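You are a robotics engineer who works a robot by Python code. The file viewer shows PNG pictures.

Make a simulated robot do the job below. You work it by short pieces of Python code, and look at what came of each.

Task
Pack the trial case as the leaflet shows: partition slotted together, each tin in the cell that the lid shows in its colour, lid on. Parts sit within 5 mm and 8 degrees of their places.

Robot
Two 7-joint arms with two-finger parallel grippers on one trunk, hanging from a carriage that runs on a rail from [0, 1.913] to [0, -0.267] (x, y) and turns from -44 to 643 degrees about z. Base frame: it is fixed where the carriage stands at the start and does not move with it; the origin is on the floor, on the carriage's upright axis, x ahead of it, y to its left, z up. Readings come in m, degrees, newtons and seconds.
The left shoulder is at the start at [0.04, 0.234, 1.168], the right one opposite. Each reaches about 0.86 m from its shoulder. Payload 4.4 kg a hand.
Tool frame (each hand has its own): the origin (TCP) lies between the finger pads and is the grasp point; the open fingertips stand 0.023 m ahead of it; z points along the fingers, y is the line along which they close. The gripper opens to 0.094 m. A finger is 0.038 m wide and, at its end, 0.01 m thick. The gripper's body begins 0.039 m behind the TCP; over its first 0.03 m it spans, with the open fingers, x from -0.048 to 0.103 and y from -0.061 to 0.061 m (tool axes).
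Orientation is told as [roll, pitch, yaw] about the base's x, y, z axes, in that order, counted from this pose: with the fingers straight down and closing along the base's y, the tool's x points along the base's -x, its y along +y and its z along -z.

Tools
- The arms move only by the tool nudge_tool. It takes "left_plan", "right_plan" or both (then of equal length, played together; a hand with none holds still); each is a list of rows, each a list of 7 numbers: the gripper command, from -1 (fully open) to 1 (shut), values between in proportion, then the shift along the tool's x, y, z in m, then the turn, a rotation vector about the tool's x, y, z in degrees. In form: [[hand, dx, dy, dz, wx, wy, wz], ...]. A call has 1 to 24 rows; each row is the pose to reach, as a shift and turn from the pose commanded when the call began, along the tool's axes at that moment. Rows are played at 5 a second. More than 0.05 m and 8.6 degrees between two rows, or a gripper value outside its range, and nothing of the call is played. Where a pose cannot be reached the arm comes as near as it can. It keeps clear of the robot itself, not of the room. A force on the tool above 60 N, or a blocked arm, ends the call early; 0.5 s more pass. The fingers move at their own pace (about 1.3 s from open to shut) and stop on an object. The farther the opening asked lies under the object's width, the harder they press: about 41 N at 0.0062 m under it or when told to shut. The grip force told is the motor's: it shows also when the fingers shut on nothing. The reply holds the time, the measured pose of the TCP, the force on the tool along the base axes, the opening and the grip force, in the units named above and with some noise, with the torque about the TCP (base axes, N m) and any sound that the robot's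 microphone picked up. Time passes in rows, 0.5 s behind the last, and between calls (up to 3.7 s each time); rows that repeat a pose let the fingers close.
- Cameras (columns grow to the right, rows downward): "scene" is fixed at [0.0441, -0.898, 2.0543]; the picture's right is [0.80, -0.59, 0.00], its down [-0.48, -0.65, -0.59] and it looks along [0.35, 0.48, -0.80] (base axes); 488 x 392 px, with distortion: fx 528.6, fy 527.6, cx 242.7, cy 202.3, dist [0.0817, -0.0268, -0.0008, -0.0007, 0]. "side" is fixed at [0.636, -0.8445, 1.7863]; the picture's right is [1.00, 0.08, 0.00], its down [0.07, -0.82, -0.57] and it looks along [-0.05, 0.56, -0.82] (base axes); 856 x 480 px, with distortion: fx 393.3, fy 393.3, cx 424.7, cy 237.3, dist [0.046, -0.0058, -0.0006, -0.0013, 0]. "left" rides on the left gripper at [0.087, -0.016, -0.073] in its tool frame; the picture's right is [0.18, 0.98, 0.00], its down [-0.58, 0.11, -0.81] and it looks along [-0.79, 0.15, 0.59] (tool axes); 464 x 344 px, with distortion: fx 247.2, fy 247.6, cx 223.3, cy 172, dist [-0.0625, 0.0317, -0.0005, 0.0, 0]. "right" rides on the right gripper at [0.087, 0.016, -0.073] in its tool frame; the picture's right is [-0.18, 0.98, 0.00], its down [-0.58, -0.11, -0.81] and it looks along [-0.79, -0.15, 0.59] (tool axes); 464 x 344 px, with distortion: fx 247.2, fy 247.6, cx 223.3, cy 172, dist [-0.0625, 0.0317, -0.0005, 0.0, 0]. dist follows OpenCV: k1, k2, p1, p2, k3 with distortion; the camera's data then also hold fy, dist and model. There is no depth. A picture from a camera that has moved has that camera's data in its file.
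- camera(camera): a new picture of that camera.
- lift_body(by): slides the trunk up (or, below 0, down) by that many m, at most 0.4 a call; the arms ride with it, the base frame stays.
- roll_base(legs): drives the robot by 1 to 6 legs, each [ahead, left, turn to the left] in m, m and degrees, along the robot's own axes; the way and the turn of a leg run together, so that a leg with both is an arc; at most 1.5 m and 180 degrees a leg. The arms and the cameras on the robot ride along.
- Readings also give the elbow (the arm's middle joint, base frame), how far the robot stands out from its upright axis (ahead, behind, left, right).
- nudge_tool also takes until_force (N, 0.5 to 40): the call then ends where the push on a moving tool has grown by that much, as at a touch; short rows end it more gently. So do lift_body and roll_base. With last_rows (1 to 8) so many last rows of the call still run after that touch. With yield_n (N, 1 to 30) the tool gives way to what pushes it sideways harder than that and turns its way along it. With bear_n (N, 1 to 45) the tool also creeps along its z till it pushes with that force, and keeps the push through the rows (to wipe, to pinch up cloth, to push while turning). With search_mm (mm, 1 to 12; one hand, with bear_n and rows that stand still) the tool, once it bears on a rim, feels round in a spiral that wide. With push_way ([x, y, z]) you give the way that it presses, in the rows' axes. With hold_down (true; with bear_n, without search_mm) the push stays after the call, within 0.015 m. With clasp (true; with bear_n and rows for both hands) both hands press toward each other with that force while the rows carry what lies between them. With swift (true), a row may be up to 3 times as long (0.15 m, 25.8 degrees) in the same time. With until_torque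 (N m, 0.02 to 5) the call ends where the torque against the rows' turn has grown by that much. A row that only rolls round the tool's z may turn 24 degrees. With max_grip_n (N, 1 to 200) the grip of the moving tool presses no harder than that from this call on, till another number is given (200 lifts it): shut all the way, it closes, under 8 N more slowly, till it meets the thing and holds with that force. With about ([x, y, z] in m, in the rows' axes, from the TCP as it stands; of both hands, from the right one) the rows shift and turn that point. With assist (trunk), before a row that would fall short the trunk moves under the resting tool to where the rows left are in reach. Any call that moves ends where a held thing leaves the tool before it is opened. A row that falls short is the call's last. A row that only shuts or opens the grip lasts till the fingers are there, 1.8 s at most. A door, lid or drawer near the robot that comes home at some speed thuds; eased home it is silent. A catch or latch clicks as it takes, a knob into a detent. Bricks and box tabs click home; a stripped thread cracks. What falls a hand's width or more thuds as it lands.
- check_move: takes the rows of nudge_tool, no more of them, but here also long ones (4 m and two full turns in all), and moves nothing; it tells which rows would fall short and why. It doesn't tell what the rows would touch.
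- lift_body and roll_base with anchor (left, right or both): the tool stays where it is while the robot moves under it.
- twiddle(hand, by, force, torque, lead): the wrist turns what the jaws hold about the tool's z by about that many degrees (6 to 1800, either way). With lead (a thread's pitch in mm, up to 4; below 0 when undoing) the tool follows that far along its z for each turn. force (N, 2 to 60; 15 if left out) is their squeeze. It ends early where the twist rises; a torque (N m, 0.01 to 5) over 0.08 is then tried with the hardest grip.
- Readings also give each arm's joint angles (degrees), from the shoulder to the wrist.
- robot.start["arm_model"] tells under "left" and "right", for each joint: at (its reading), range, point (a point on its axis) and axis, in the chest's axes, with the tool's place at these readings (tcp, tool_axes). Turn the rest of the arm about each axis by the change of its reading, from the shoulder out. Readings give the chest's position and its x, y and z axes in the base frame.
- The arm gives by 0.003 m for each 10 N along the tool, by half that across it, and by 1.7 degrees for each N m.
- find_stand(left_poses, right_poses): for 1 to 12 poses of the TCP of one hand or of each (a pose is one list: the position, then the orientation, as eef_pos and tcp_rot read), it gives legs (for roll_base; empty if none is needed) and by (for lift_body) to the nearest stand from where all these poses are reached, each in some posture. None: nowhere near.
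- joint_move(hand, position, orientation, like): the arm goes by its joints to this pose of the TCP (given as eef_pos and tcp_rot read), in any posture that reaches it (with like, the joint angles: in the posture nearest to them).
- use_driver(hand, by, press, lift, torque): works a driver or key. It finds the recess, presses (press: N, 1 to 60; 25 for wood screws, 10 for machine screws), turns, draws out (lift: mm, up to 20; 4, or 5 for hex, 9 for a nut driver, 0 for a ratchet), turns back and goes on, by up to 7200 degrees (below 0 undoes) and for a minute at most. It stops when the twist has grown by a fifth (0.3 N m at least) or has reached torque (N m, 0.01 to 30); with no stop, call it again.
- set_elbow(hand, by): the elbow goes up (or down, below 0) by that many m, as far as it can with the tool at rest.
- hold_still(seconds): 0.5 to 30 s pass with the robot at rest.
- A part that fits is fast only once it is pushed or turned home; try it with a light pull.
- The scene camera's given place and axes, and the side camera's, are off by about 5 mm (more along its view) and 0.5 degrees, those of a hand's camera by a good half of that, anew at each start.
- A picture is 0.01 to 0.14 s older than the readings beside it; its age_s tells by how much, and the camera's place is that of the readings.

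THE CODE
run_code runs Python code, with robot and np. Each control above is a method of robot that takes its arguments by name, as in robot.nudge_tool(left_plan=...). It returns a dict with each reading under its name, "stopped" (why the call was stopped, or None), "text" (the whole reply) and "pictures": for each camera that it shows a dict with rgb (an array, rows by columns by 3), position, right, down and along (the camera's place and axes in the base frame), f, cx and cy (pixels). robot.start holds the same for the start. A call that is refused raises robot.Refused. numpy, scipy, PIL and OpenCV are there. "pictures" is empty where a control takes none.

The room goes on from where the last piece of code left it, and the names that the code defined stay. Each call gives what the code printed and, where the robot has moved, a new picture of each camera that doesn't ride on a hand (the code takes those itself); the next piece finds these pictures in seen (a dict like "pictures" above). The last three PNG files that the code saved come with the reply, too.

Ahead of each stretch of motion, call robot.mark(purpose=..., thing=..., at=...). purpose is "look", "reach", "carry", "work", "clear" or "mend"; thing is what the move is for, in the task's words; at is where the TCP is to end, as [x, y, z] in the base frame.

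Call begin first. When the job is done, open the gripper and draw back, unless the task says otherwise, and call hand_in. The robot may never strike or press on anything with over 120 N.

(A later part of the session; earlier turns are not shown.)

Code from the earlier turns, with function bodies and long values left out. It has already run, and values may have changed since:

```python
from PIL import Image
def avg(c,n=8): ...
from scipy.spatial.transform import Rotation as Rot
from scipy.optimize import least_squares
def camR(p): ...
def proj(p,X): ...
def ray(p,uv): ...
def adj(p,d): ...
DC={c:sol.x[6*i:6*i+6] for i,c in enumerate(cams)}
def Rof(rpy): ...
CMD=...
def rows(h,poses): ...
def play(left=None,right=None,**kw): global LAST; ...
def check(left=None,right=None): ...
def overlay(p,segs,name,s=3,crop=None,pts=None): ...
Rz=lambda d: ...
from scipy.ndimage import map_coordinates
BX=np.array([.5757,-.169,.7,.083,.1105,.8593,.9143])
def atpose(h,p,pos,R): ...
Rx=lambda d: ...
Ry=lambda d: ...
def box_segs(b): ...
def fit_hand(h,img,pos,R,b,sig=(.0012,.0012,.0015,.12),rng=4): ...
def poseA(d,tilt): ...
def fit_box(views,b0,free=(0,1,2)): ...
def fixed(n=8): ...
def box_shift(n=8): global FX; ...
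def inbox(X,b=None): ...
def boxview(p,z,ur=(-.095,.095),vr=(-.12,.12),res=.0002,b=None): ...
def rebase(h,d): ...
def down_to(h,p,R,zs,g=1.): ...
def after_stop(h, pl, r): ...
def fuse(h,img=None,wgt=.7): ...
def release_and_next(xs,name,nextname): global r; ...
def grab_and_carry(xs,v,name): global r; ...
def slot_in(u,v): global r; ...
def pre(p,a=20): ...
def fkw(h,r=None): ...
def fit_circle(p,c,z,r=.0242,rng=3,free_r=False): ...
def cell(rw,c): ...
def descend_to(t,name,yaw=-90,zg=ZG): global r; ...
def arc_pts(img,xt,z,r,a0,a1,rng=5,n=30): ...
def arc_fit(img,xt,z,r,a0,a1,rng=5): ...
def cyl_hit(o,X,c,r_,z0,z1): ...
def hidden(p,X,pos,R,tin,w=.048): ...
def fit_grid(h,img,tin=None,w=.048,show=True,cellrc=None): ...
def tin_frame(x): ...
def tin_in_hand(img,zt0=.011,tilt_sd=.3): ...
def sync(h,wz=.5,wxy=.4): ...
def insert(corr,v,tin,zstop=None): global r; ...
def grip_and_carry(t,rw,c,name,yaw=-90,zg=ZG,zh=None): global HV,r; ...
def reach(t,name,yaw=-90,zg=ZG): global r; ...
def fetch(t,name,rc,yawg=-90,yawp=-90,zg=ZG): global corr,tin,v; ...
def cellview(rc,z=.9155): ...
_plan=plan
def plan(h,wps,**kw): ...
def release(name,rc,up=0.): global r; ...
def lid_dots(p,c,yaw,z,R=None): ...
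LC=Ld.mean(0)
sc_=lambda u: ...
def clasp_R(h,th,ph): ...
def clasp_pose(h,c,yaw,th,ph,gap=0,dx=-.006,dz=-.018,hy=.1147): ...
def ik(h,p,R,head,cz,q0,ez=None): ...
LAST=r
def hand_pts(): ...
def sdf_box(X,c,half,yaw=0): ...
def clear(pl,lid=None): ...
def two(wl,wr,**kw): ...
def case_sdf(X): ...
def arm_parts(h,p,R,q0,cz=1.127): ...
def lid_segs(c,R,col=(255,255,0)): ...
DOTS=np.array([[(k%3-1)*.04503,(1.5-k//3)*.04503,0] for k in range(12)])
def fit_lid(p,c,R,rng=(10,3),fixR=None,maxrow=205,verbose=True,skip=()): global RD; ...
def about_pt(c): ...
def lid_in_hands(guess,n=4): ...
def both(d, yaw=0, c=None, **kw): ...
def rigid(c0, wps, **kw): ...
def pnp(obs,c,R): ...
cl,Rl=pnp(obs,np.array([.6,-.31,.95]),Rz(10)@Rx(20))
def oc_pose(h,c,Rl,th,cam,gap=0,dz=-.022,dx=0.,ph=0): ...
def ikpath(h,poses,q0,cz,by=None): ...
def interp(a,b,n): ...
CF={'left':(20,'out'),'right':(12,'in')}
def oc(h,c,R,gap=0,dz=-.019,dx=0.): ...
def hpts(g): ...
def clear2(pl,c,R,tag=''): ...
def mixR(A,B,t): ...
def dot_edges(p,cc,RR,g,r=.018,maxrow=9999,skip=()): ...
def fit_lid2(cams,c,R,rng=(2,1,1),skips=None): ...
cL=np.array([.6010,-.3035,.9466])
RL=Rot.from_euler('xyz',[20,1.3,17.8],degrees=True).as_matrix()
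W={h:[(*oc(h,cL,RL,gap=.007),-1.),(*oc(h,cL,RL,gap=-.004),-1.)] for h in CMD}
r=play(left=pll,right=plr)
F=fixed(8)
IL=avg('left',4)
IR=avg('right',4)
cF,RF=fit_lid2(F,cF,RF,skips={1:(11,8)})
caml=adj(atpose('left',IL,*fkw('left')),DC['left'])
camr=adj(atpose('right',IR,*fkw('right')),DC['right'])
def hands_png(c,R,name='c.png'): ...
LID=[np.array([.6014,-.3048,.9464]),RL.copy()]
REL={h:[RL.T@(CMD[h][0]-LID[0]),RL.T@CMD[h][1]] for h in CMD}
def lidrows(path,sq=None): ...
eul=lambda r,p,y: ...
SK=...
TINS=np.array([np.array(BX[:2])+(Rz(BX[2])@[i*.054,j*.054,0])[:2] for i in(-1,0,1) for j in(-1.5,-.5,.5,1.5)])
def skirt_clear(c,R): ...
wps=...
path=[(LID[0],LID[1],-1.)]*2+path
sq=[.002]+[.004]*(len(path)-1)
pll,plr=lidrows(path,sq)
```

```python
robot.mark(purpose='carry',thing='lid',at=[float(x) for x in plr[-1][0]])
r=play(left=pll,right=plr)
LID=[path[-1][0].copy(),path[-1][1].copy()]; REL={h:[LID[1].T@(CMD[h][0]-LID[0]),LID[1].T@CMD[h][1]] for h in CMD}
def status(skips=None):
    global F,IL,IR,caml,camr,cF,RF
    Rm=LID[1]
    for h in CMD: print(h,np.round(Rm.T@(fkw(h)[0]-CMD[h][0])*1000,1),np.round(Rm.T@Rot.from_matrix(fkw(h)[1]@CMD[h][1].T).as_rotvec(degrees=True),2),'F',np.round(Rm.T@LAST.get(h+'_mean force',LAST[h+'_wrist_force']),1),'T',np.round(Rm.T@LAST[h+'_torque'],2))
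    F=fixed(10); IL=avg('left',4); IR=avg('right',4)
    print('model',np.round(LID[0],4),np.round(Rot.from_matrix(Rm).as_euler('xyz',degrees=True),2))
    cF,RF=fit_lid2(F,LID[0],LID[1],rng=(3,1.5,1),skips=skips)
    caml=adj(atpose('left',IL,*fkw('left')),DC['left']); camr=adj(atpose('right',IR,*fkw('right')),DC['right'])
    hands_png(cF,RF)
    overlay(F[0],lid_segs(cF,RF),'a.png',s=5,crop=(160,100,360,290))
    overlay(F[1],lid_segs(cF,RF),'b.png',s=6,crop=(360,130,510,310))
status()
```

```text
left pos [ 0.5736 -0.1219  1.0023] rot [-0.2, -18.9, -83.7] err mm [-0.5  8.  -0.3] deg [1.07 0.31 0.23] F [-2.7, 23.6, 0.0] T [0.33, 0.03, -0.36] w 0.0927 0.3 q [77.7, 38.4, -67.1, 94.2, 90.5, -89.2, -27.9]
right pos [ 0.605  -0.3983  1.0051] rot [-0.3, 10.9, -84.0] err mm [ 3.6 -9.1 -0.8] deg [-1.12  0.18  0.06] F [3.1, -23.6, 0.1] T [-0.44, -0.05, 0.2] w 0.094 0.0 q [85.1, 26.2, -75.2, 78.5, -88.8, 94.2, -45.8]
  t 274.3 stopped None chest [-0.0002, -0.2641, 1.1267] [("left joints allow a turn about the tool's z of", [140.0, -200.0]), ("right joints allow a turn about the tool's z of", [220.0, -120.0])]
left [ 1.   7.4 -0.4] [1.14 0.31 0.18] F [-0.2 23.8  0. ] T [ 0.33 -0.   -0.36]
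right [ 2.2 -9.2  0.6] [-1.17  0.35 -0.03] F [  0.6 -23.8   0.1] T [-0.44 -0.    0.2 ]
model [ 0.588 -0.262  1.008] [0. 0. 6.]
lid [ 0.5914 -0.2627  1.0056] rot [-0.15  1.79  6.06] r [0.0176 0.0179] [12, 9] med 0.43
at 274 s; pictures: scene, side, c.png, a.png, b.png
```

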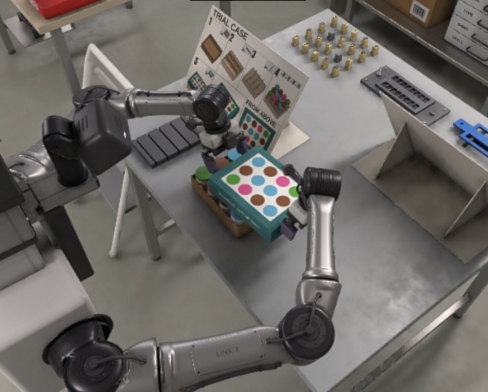

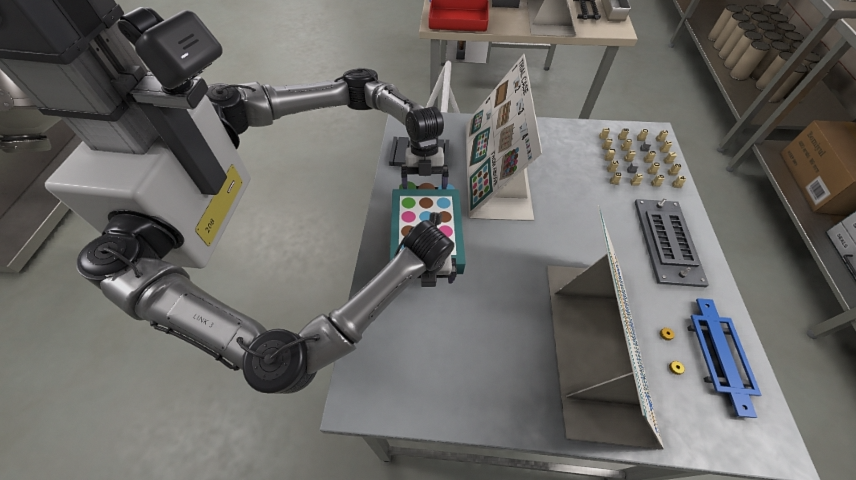

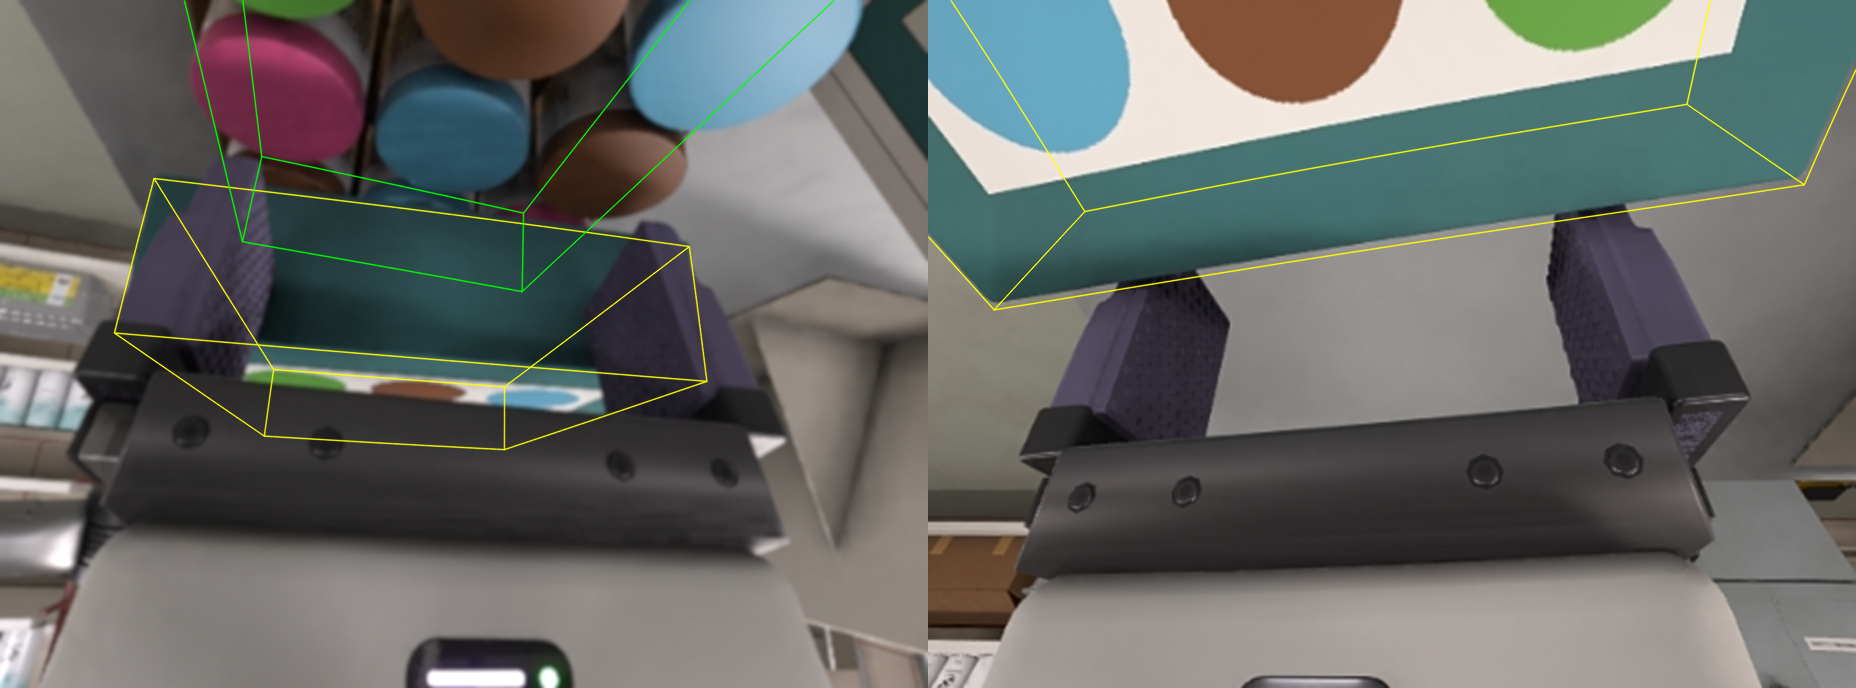

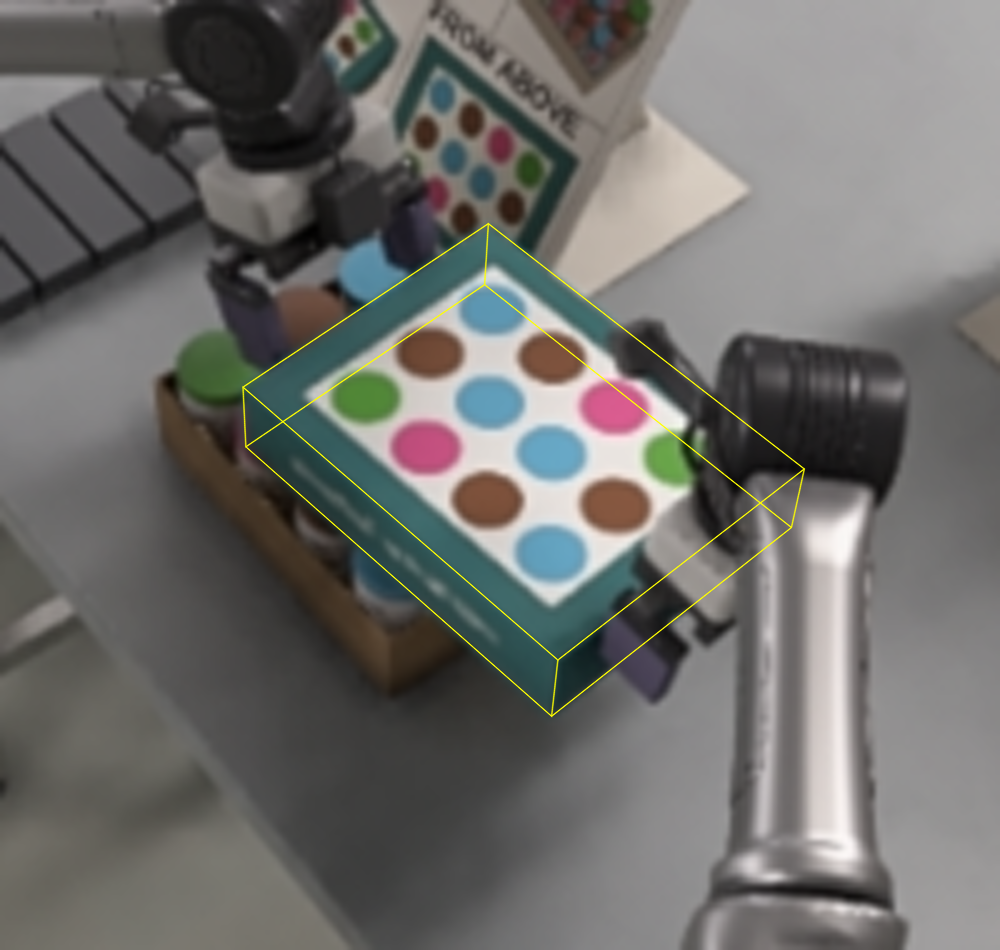

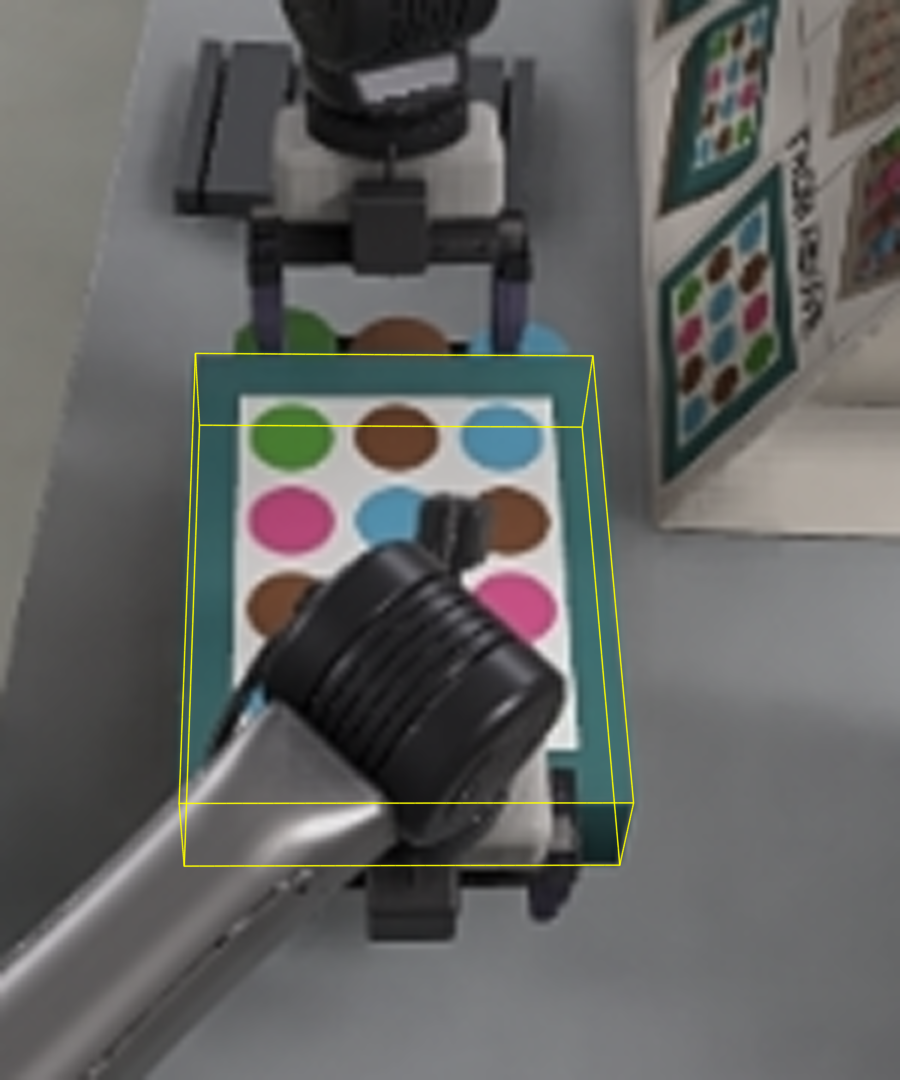

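```python
def line_edges(p,A,B,g,n=30,chan=None,pol=0,thr=10,mask=None,w=1.0):
    X=np.linspace(A,B,n); Y=(X-p['position'])@camR(p).T; ok=(Y[:,2]>.02)&(np.hypot(Y[:,0],Y[:,1])<1.3*Y[:,2])
    uv=proj(p,X); tg=np.gradient(uv,axis=0); nn=np.c_[tg[:,1],-tg[:,0]]; nn/=np.linalg.norm(nn,axis=1)[:,None]
    im=p['rgb'].astype(np.float32); tt=np.arange(-g-w,g+w+.01,.2); k=int(round(2*w/.2)); out=[]
    for a,m,o in zip(uv,nn,ok):
        Pp=a+tt[:,None]*m
        if not o or Pp.min()<1 or Pp[:,0].max()>im.shape[1]-2 or Pp[:,1].max()>im.shape[0]-2: continue
        if mask is not None and not mask(a): continue
        pr=np.stack([map_coordinates(im[...,c],[Pp[:,1],Pp[:,0]],order=1) for c in range(3)],1)
        d=np.linalg.norm(pr[k:]-pr[:-k],axis=1) if chan is None else np.abs((pr[k:]-pr[:-k])@chan)
        j=np.argmax(d)
        if d[j]>thr and 0<j<len(d)-1:
            kk=np.arange(max(j-5,0),min(j+6,len(d))); wv=np.clip(d[kk]-.6*d[j],0,None); out.append(a+m*np.sum(tt[kk+k//2]*wv)/wv.sum())
    return np.array(out).reshape(-1,2)
def fit_lines(p,c,R,lines,rng=(6,3,2),dots=False,prior=(.01,3),verbose=True,tag=''):
    # lines: (A,B,kwargs) in the thing's frame
    v=np.zeros(6); pose=lambda v:(np.array(c)+v[:3],Rot.from_rotvec(v[3:6]*10).as_matrix()@R)
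    pr=np.r_[np.broadcast_to(prior[0],3),np.radians(np.broadcast_to(prior[1],3))/10]
    for g in rng:
        cc,RR=pose(v); L=[]
        for A,B,kw in lines:
            e=line_edges(p,cc+RR@A,cc+RR@B,g,**kw)
            if len(e)>2: L.append((np.array(A),np.array(B),ray(p,e),e))
        E=dot_edges(p,cc,RR,g,maxrow=205) if dots else []
        def res(v):
            cc,RR=pose(v); out=[v/pr]
            for A,B,d,e in L:
                n=np.cross(cc+RR@A-p['position'],cc+RR@B-p['position']); n/=np.linalg.norm(n); out.append(d@n/np.linalg.norm(d,axis=1)*p['f']/.4)
            for k,d in E:
                s=((cc-p['position'])@RR[:,2])/(d@RR[:,2]); Y=(p['position']+d*s[:,None]-cc)@RR; out.append((np.linalg.norm((Y-DOTS[k])[:,:2],axis=1)-.018)/(s/p['f']*.4))
            return np.concatenate(out)
        s=least_squares(res,v,loss='soft_l1',x_scale=.001); v=s.x
    cc,RR=pose(v)
    if verbose: print(tag,np.round(cc,4),'rot',np.round(Rot.from_matrix(RR).as_euler('xyz',degrees=True),2),[len(l[2]) for l in L],len(E),'med',round(np.median(abs(s.fun)),2))
    return cc,RR,np.vstack([l[3] for l in L])
LAB=[([-.0675,-.09,0],[.0675,-.09,0],{}),([-.0675,-.089,0],[-.0675,-.05,0],{'n':15}),([.0675,-.089,0],[.0675,-.05,0],{'n':15})]
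cr,Rr_,pts=fit_lines(camr,cF,RF,LAB,dots=True,tag='right cam, label')
EDG=[([-.084,-.1147,0],[.084,-.1147,0],{}),([-.0873,-.11,0],[-.0873,-.05,0],{'n':15}),([.0873,-.11,0],[.0873,-.05,0],{'n':15})]
cr2,Rr2,pts=fit_lines(camr,cr,Rr_,LAB+EDG,dots=True,tag='right cam, all')
overlay(camr,lid_segs(cr,Rr_),'a.png',s=3,crop=(0,0,464,200)); overlay(caml,lid_segs(cr,Rr_)+box_segs(BX),'b.png',s=4,crop=(50,0,380,240))
```

```text
right cam, label [ 0.5906 -0.2617  1.0067] rot [0.61 1.64 6.15] [30, 5] 1 med 0.14
right cam, all [ 0.5907 -0.2617  1.008 ] rot [1.52 1.66 6.11] [30, 5, 29, 3, 3] 1 med 0.15
at 274 s; pictures: a.png, b.png
```

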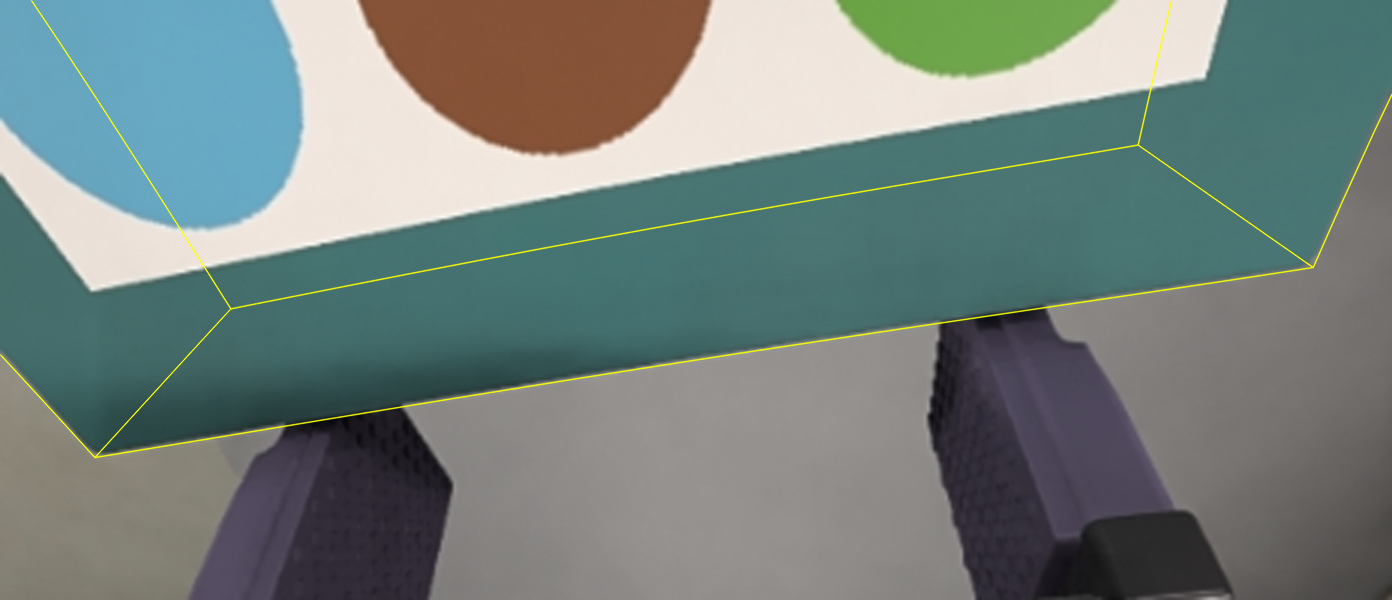

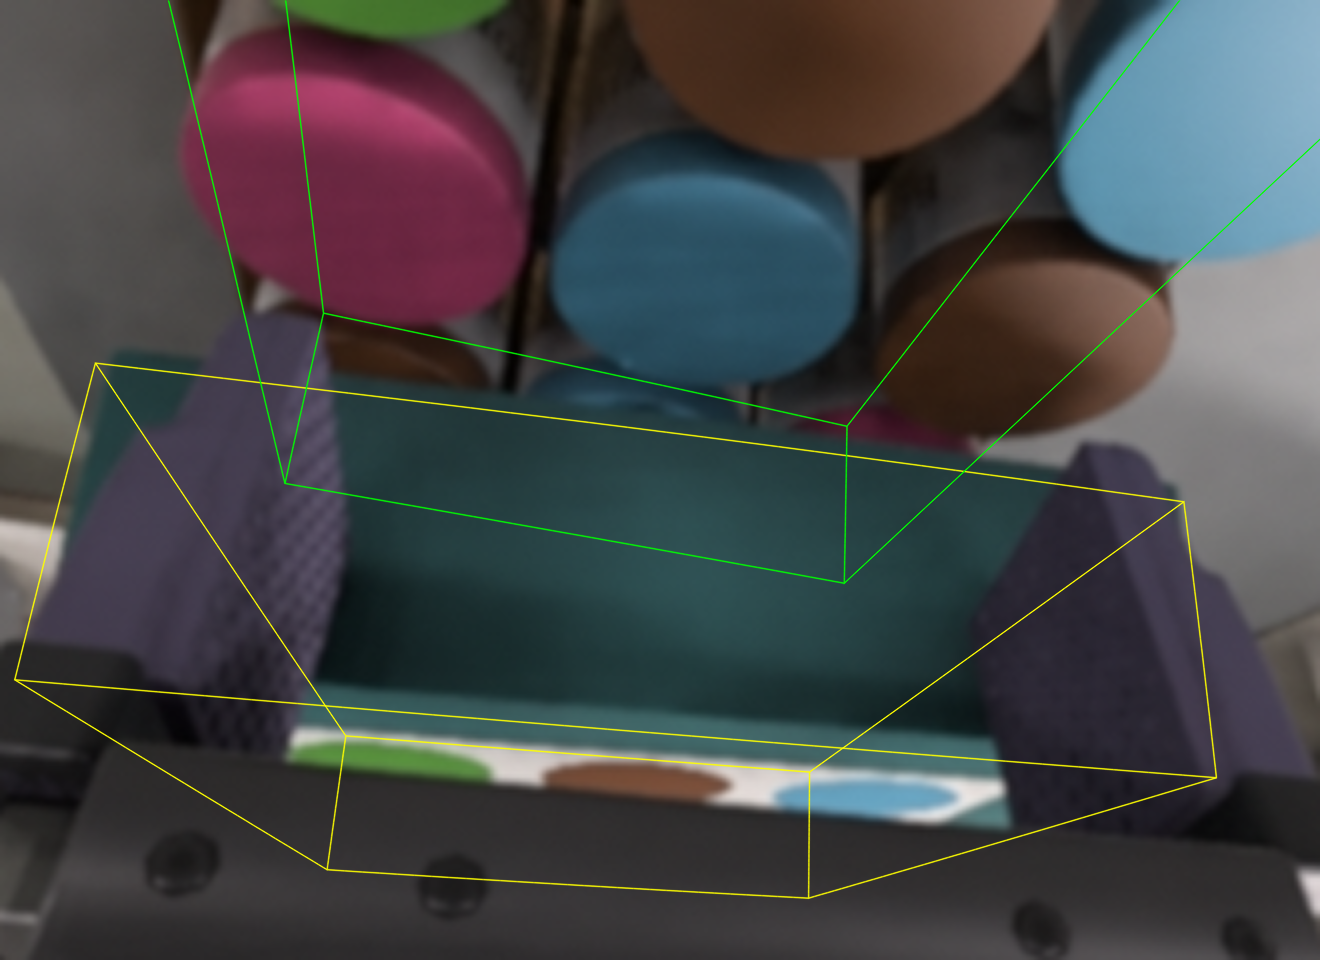

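```python
def rebase_lid(c,R):
    global LID,REL
    LID=[np.array(c,float),R.copy()]; REL={h:[R.T@(CMD[h][0]-LID[0]),R.T@CMD[h][1]] for h in CMD}
rebase_lid([.591,-.2622,1.0056],eul(-.15,1.7,6.1))
hov=np.array([.5777,-.1684,.995])
path=_plan('left',[(np.array([.580,-.188,1.004]),eul(0,0,1.4),-1.),(hov,eul(0,0,.65),-1.)],start=(LID[0],LID[1],-1.),v=.012,w=2.,blend=.015,ease=(.25,.4))
pll,plr=lidrows(path); print(len(path),np.round(np.min([skirt_clear(c,R) for c,R,g in path],0)*1000))
clear2(pll,LC,np.eye(3),'L'); clear2(plr,LC,np.eye(3),'R')
ck=robot.check_move(left_plan=rows('left',pll),right_plan=rows('right',plr))['text']; print(ck); assert 'every row' in ck
robot.mark(purpose='carry',thing='lid',at=[float(x) for x in plr[-1][0]])
r=play(left=pll,right=plr); rebase_lid(*path[-1][:2])
status()
cr,Rr_,pts=fit_lines(camr,cF,RF,LAB+EDG,dots=True,prior=(.01,(.2,3,3)),tag='right cam')
overlay(caml,lid_segs(cF,RF)+box_segs(BX),'c.png',s=4,crop=(50,0,400,240))
overlay(F[0],lid_segs(cF,RF)+box_segs(BX),'a.png',s=6,crop=(170,110,320,260))
overlay(F[1],lid_segs(cF,RF)+box_segs(BX),'b.png',s=8,crop=(370,150,490,280))
```

```text
11 [12. 31. 87.]
L min mm table, leaflet, case, lid(fingers), lid(body) [103. 112.  34. 259. 282.]
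R min mm table, leaflet, case, lid(fingers), lid(body) [107. 180.  35.  82. 130.]
every row is in reach
left pos [ 0.5717 -0.0268  0.992 ] rot [1.2, -18.8, -89.5] err mm [-1.9  8.3 -0.3] deg [1.04 0.58 0.37] F [-0.3, 24.9, -0.6] T [0.41, 0.03, -0.26] w 0.0927 0.1 q [75.4, 48.9, -65.4, 94.1, 93.6, -89.8, -43.8]
right pos [ 0.579  -0.3041  0.9966] rot [1.4, 11.1, -89.1] err mm [ 3.  -8.3  1.7] deg [-1.05  0.32  0.06] F [0.0, -24.9, -0.4] T [-0.48, -0.02, 0.3] w 0.094 0.0 q [84.5, 18.2, -76.8, 82.4, -92.5, 90.4, -29.5]
  t 276.9 stopped None chest [-0.0001, -0.2641, 1.1266] [("left joints allow a turn about the tool's z of", [120.0, -210.0]), ("right joints allow a turn about the tool's z of", [200.0, -140.0])]
left [-1.   8.4  0. ] [1.11 0.63 0.3 ] F [-0.  24.9 -0.6] T [ 0.41  0.03 -0.26]
right [ 2.8 -7.8  1.2] [-1.16  0.37  0.16] F [ -0.3 -24.9  -0.4] T [-0.48 -0.01  0.3 ]
model [ 0.5777 -0.1684  0.995 ] [0.   0.   0.65]
lid [ 0.5783 -0.1676  0.9933] rot [-0.16  2.11  0.73] r [0.0176 0.0178] [11, 9] med 0.47
right cam [ 0.577  -0.1665  0.9946] rot [1.26 1.91 0.9 ] [30, 5, 30, 3, 5] 1 med 0.19
at 277 s; pictures: scene, side, c.png, a.png, b.png
```

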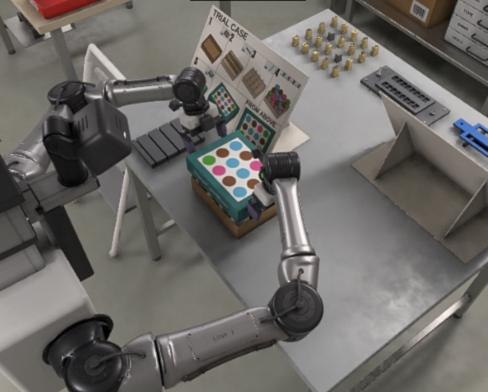

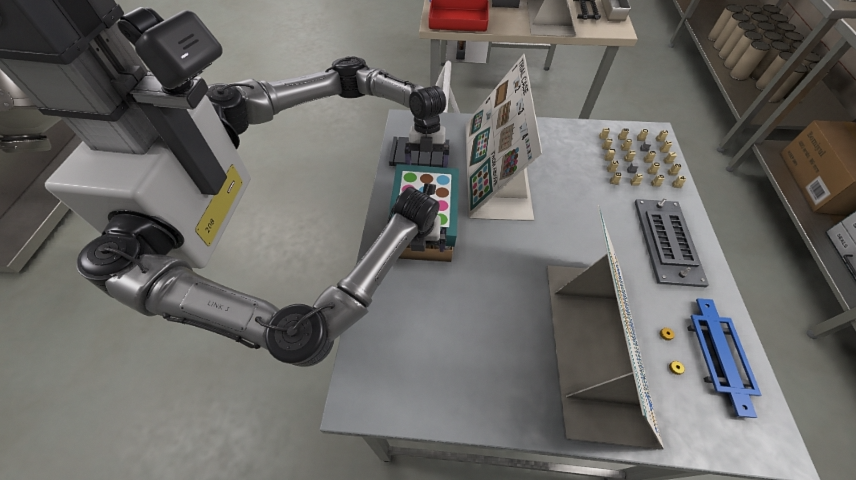

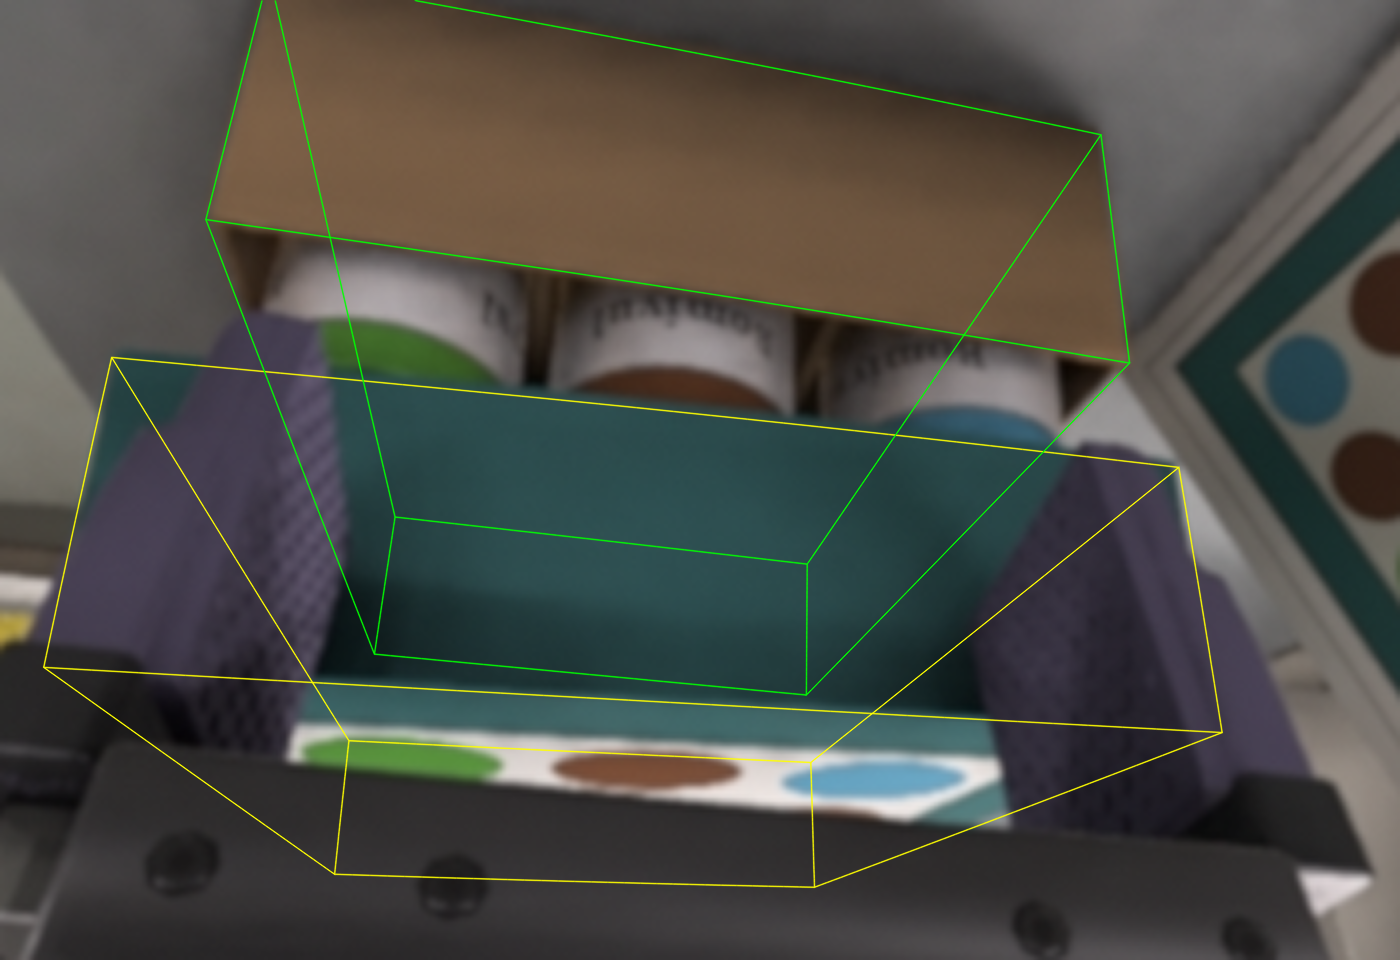

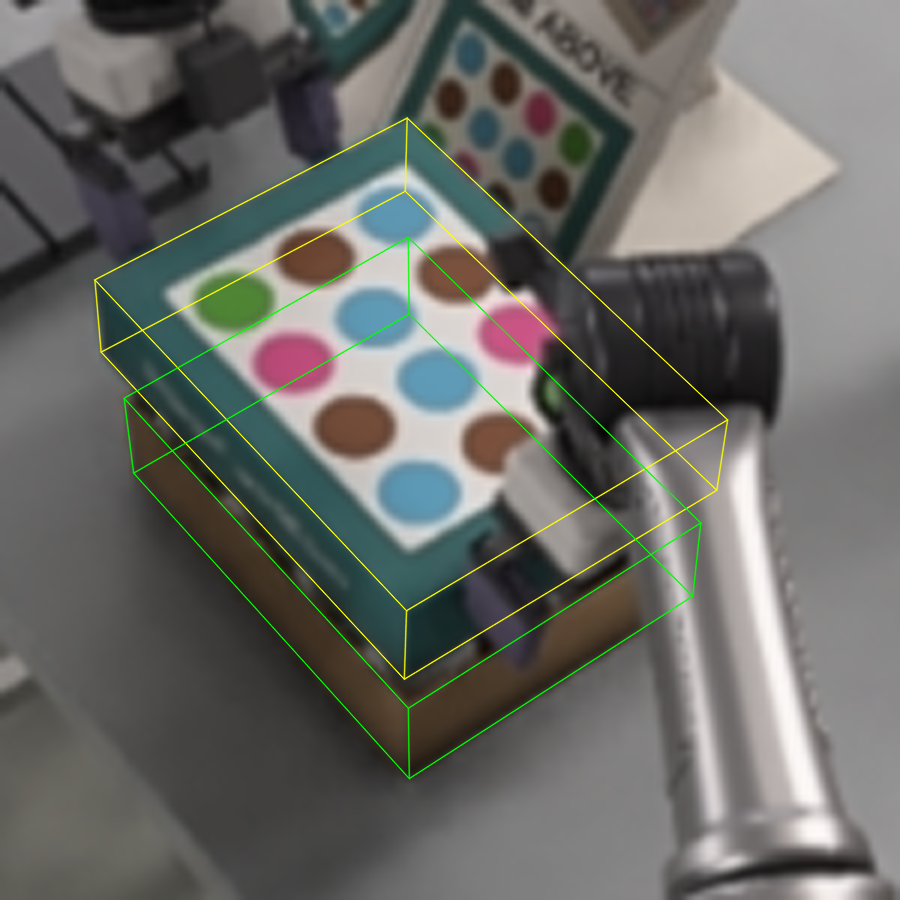

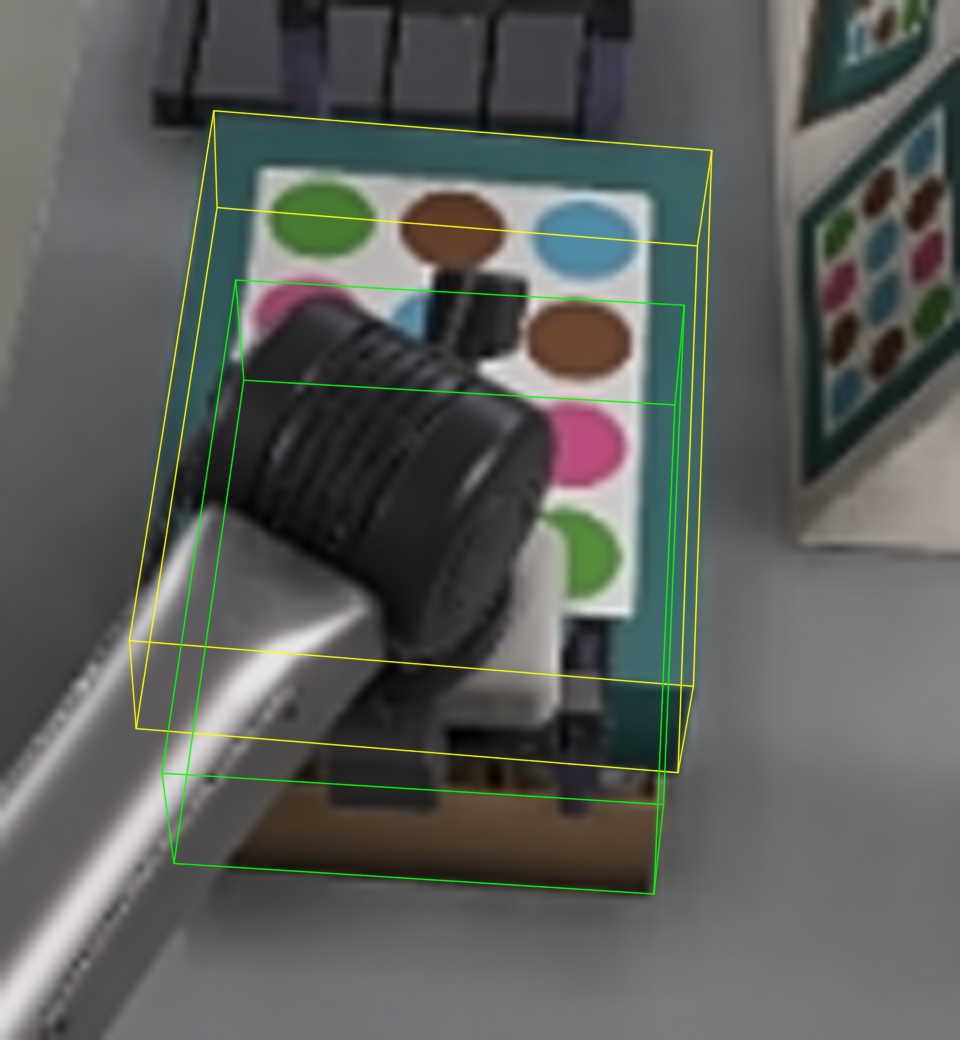

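```python
cp={h:fkw(h)[0]+fkw(h)[1]@[(.0185 if CF[h][1]=='in' else -.0185),0,.0215] for h in CMD}; print('contacts',cp,(cp['left']+cp['right'])/2)
rebase_lid([.5776,-.1671,.9930],eul(-.15,2.0,.78))
tg=np.array([.5783,-.1684,.959])
path=_plan('left',[(np.array([.5783,-.1684,.978]),eul(0,.4,.65),-1.),(tg,eul(0,.2,.65),-1.)],start=(LID[0],LID[1],-1.),v=.007,w=1.,blend=.005,ease=(.2,.5))
path+=[path[-1]]
pll,plr=lidrows(path); print(len(path))
clear2(pll,LC,np.eye(3),'L'); clear2(plr,LC,np.eye(3),'R')
robot.mark(purpose='carry',thing='lid',at=[float(x) for x in plr[-1][0]])
r=play(left=pll,right=plr); rebase_lid(*path[-1][:2])
status()
cr,Rr_,pts=fit_lines(camr,cF,RF,LAB+EDG,dots=True,prior=(.01,(.2,3,3)),tag='right cam')
overlay(caml,lid_segs(cF,RF)+box_segs(BX),'c.png',s=4,crop=(50,0,400,240))
overlay(F[0],lid_segs(cF,RF)+box_segs(BX),'a.png',s=6,crop=(170,110,320,260))
overlay(F[1],lid_segs(cF,RF)+box_segs(BX),'b.png',s=8,crop=(370,150,490,280))
```

```text
contacts {'left': array([ 0.5731, -0.0512,  0.9779]), 'right': array([ 0.5789, -0.2813,  0.9785])} [ 0.576  -0.1662  0.9782]
8
L min mm table, leaflet, case, lid(fingers), lid(body) [ 68.  95.   2. 330. 339.]
R min mm table, leaflet, case, lid(fingers), lid(body) [ 71. 167.   1. 101. 109.]
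left pos [ 0.5728 -0.0287  0.9596] rot [3.4, -18.4, -90.3] err mm [-1.8  7.7  1.1] deg [1.25 0.29 0.44] F [-0.3, 24.6, 0.5] T [0.41, 0.04, -0.3] w 0.0927 0.0 q [72.2, 49.3, -66.1, 95.1, 90.1, -85.7, -44.8]
right pos [ 0.5807 -0.3053  0.9595] rot [2.9, 11.1, -88.9] err mm [ 4.4 -8.2 -0.9] deg [-1.2   0.64  0.07] F [1.3, -25.3, 0.1] T [-0.49, -0.04, 0.32] w 0.094 0.0 q [81.8, 19.0, -78.5, 83.6, -95.9, 86.9, -29.5]
  t 278.7 stopped None chest [-0.0002, -0.2641, 1.1266] [("left joints allow a turn about the tool's z of", [120.0, -210.0]), ("right joints allow a turn about the tool's z of", [200.0, -140.0])]
left [-0.4  8.5  1.9] [1.2  0.4  0.39] F [-0.  24.6  0.5] T [ 0.41  0.04 -0.3 ]
right [ 3.5 -8.4  1. ] [-1.41  0.64  0.07] F [  1.  -25.3   0.1] T [-0.49 -0.03  0.32]
model [ 0.5783 -0.1684  0.959 ] [0.   0.2  0.65]
lid [ 0.5805 -0.1689  0.9579] rot [-0.23  2.96  0.65] r [0.0176 0.0178] [11, 9] med 0.47
right cam [ 0.5799 -0.1684  0.9595] rot [1.09 2.69 0.71] [30, 5, 29, 3, 5] 1 med 0.17
at 279 s; pictures: scene, side, c.png, a.png, b.png
```

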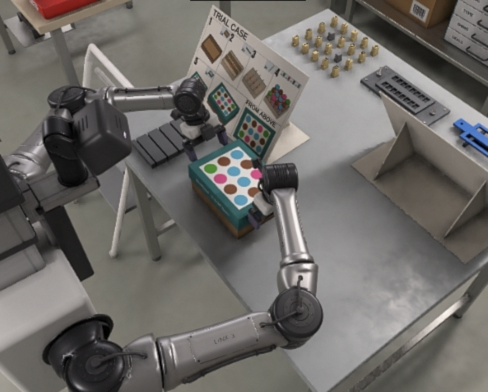

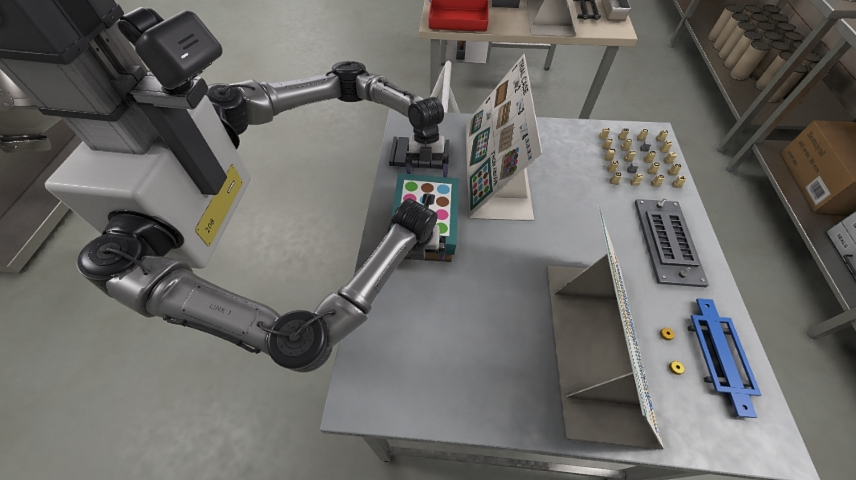

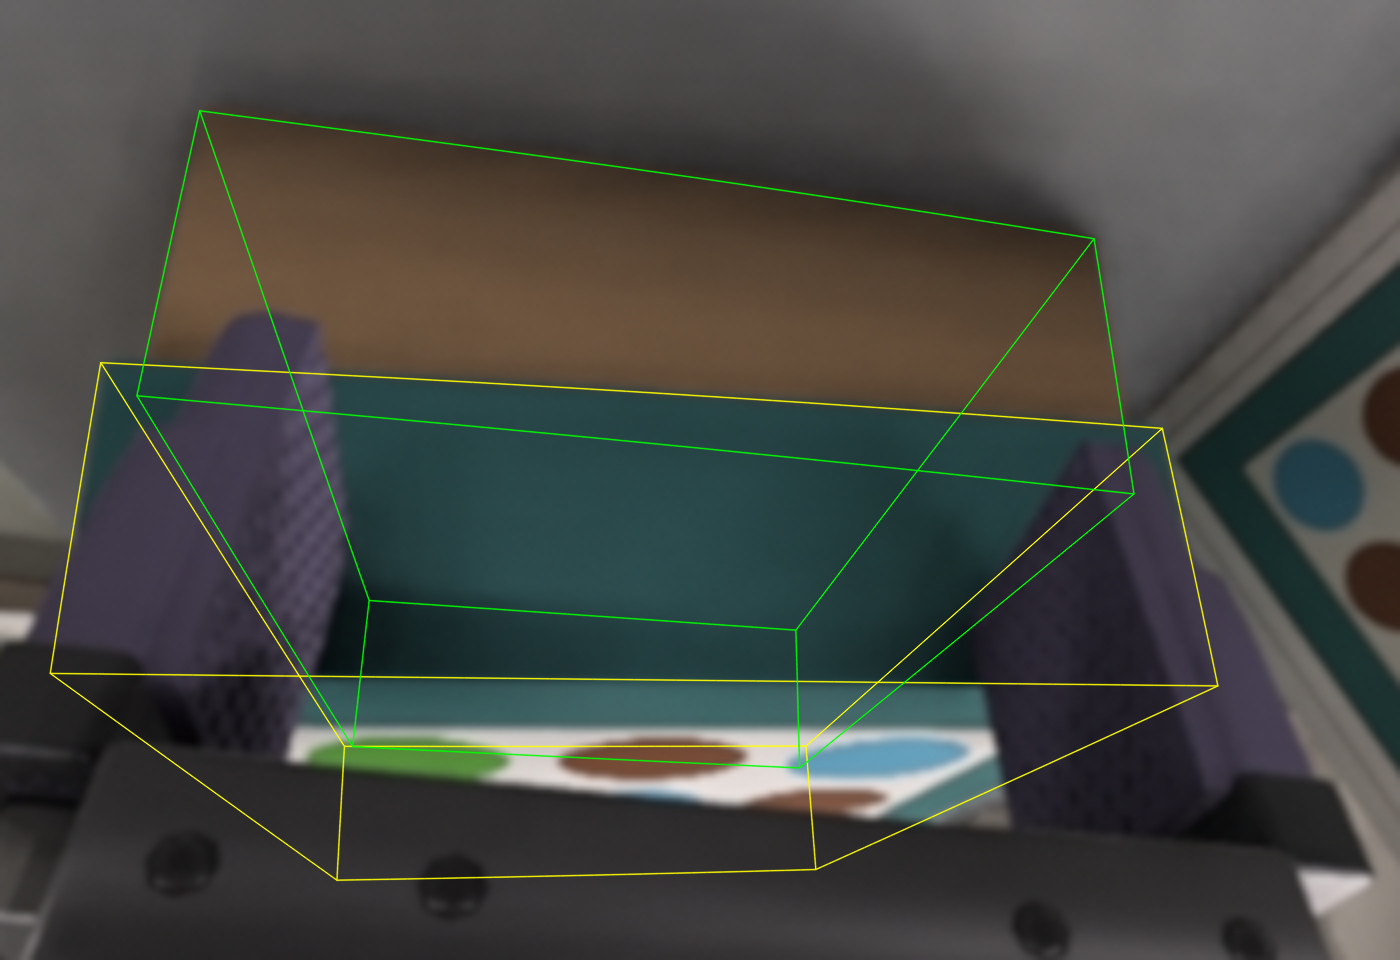

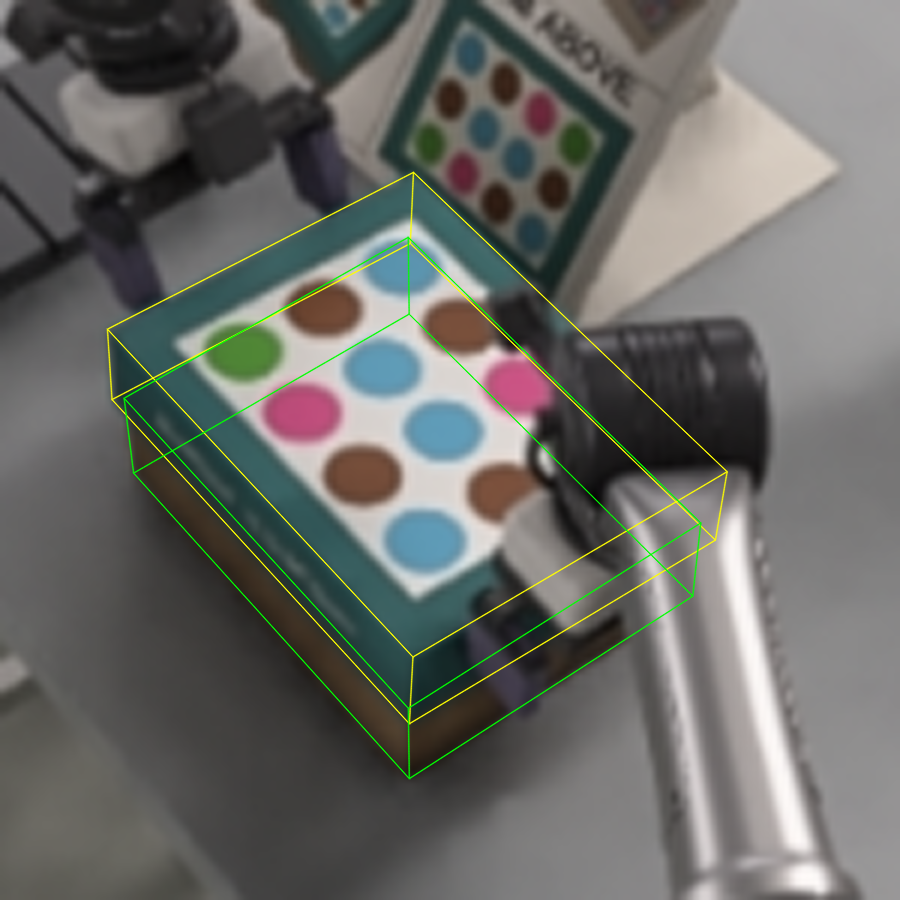

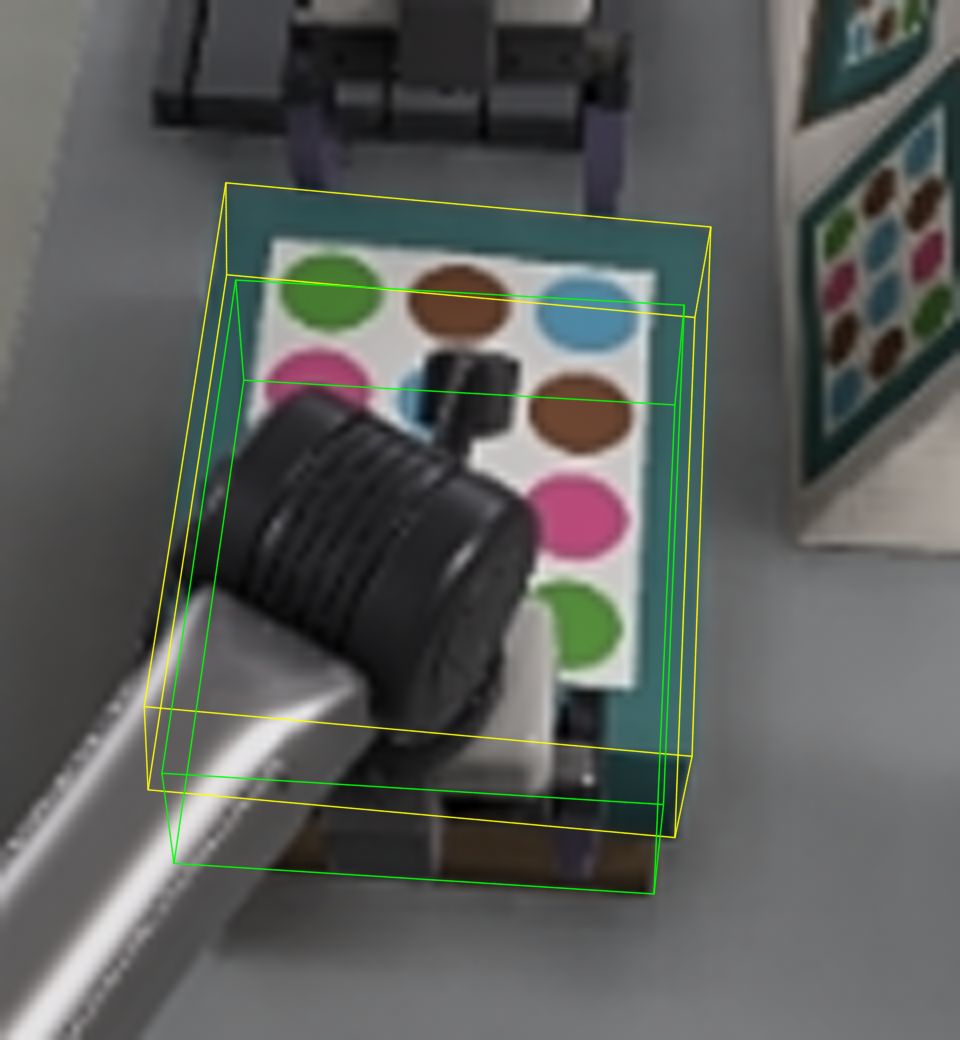

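```python
rebase_lid([.5800,-.1686,.9580],eul(-.2,0.2,.65))
path=_plan('left',[(np.array([.5785,-.1684,.9365]),eul(0,.2,.65),-1.)],start=(LID[0],LID[1],-1.),v=.006,ease=(.2,.5))
path+=[path[-1]]*2
pll,plr=lidrows(path); print(len(path))
robot.mark(purpose='work',thing='lid',at=[float(x) for x in plr[-1][0]])
r=play(left=pll,right=plr); rebase_lid(*path[-1][:2])
LID[0][2]=.940
status()
cr,Rr_,pts=fit_lines(camr,cF,RF,LAB+EDG,dots=True,prior=(.01,(.2,3,3)),tag='right cam')
overlay(caml,lid_segs(cF,RF)+box_segs(BX),'c.png',s=4,crop=(50,0,400,240))
overlay(F[0],lid_segs(cF,RF)+box_segs(BX),'a.png',s=6,crop=(170,110,320,260))
overlay(F[1],lid_segs(cF,RF)+box_segs(BX),'b.png',s=8,crop=(370,150,490,280))
```

```text
8
left pos [ 0.5721 -0.0288  0.9379] rot [3.4, -18.6, -90.4] err mm [-1.   7.4  0.4] deg [0.85 0.28 0.34] F [-0.5, 24.5, 0.1] T [0.41, -0.01, -0.25] w 0.0927 0.1 q [70.0, 49.5, -66.5, 95.3, 88.8, -83.7, -45.4]
right pos [ 0.5785 -0.3071  0.9399] rot [3.1, 11.1, -89.0] err mm [  3.7 -10.2   1.4] deg [-1.4   0.45 -0.07] F [1.0, -23.3, 1.5] T [-0.43, -0.01, 0.32] w 0.094 0.0 q [80.0, 19.3, -79.3, 84.0, -97.3, 85.2, -29.5]
  t 280.4 stopped None chest [0.0, -0.2641, 1.1266] [('left_mean force', [-0.5, 23.93, 0.54]), ('right_mean force', [0.45, -23.71, 0.91]), ("left joints allow a turn about the tool's z of", [120.0, -210.0]), ("right joints allow a turn about the tool's z of", [200.0, -140.0])]
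left [-0.8  8.3  1.1] [0.93 0.4  0.33] F [-0.2 23.9  0.5] T [ 0.41 -0.01 -0.25]
right [ 3.  -8.9  1.7] [-1.47  0.62  0.03] F [  0.2 -23.7   0.9] T [-0.43 -0.01  0.32]
model [ 0.5785 -0.1684  0.94  ] [0.   0.2  0.65]
lid [ 0.578  -0.1684  0.9425] rot [-0.29  0.22  0.65] r [0.0176 0.0178] [11, 10] med 0.52
right cam [ 0.5777 -0.1686  0.944 ] rot [ 1.15 -0.03  0.68] [30, 4, 29, 3, 3] 1 med 0.15
at 280 s; pictures: scene, side, c.png, a.png, b.png
```

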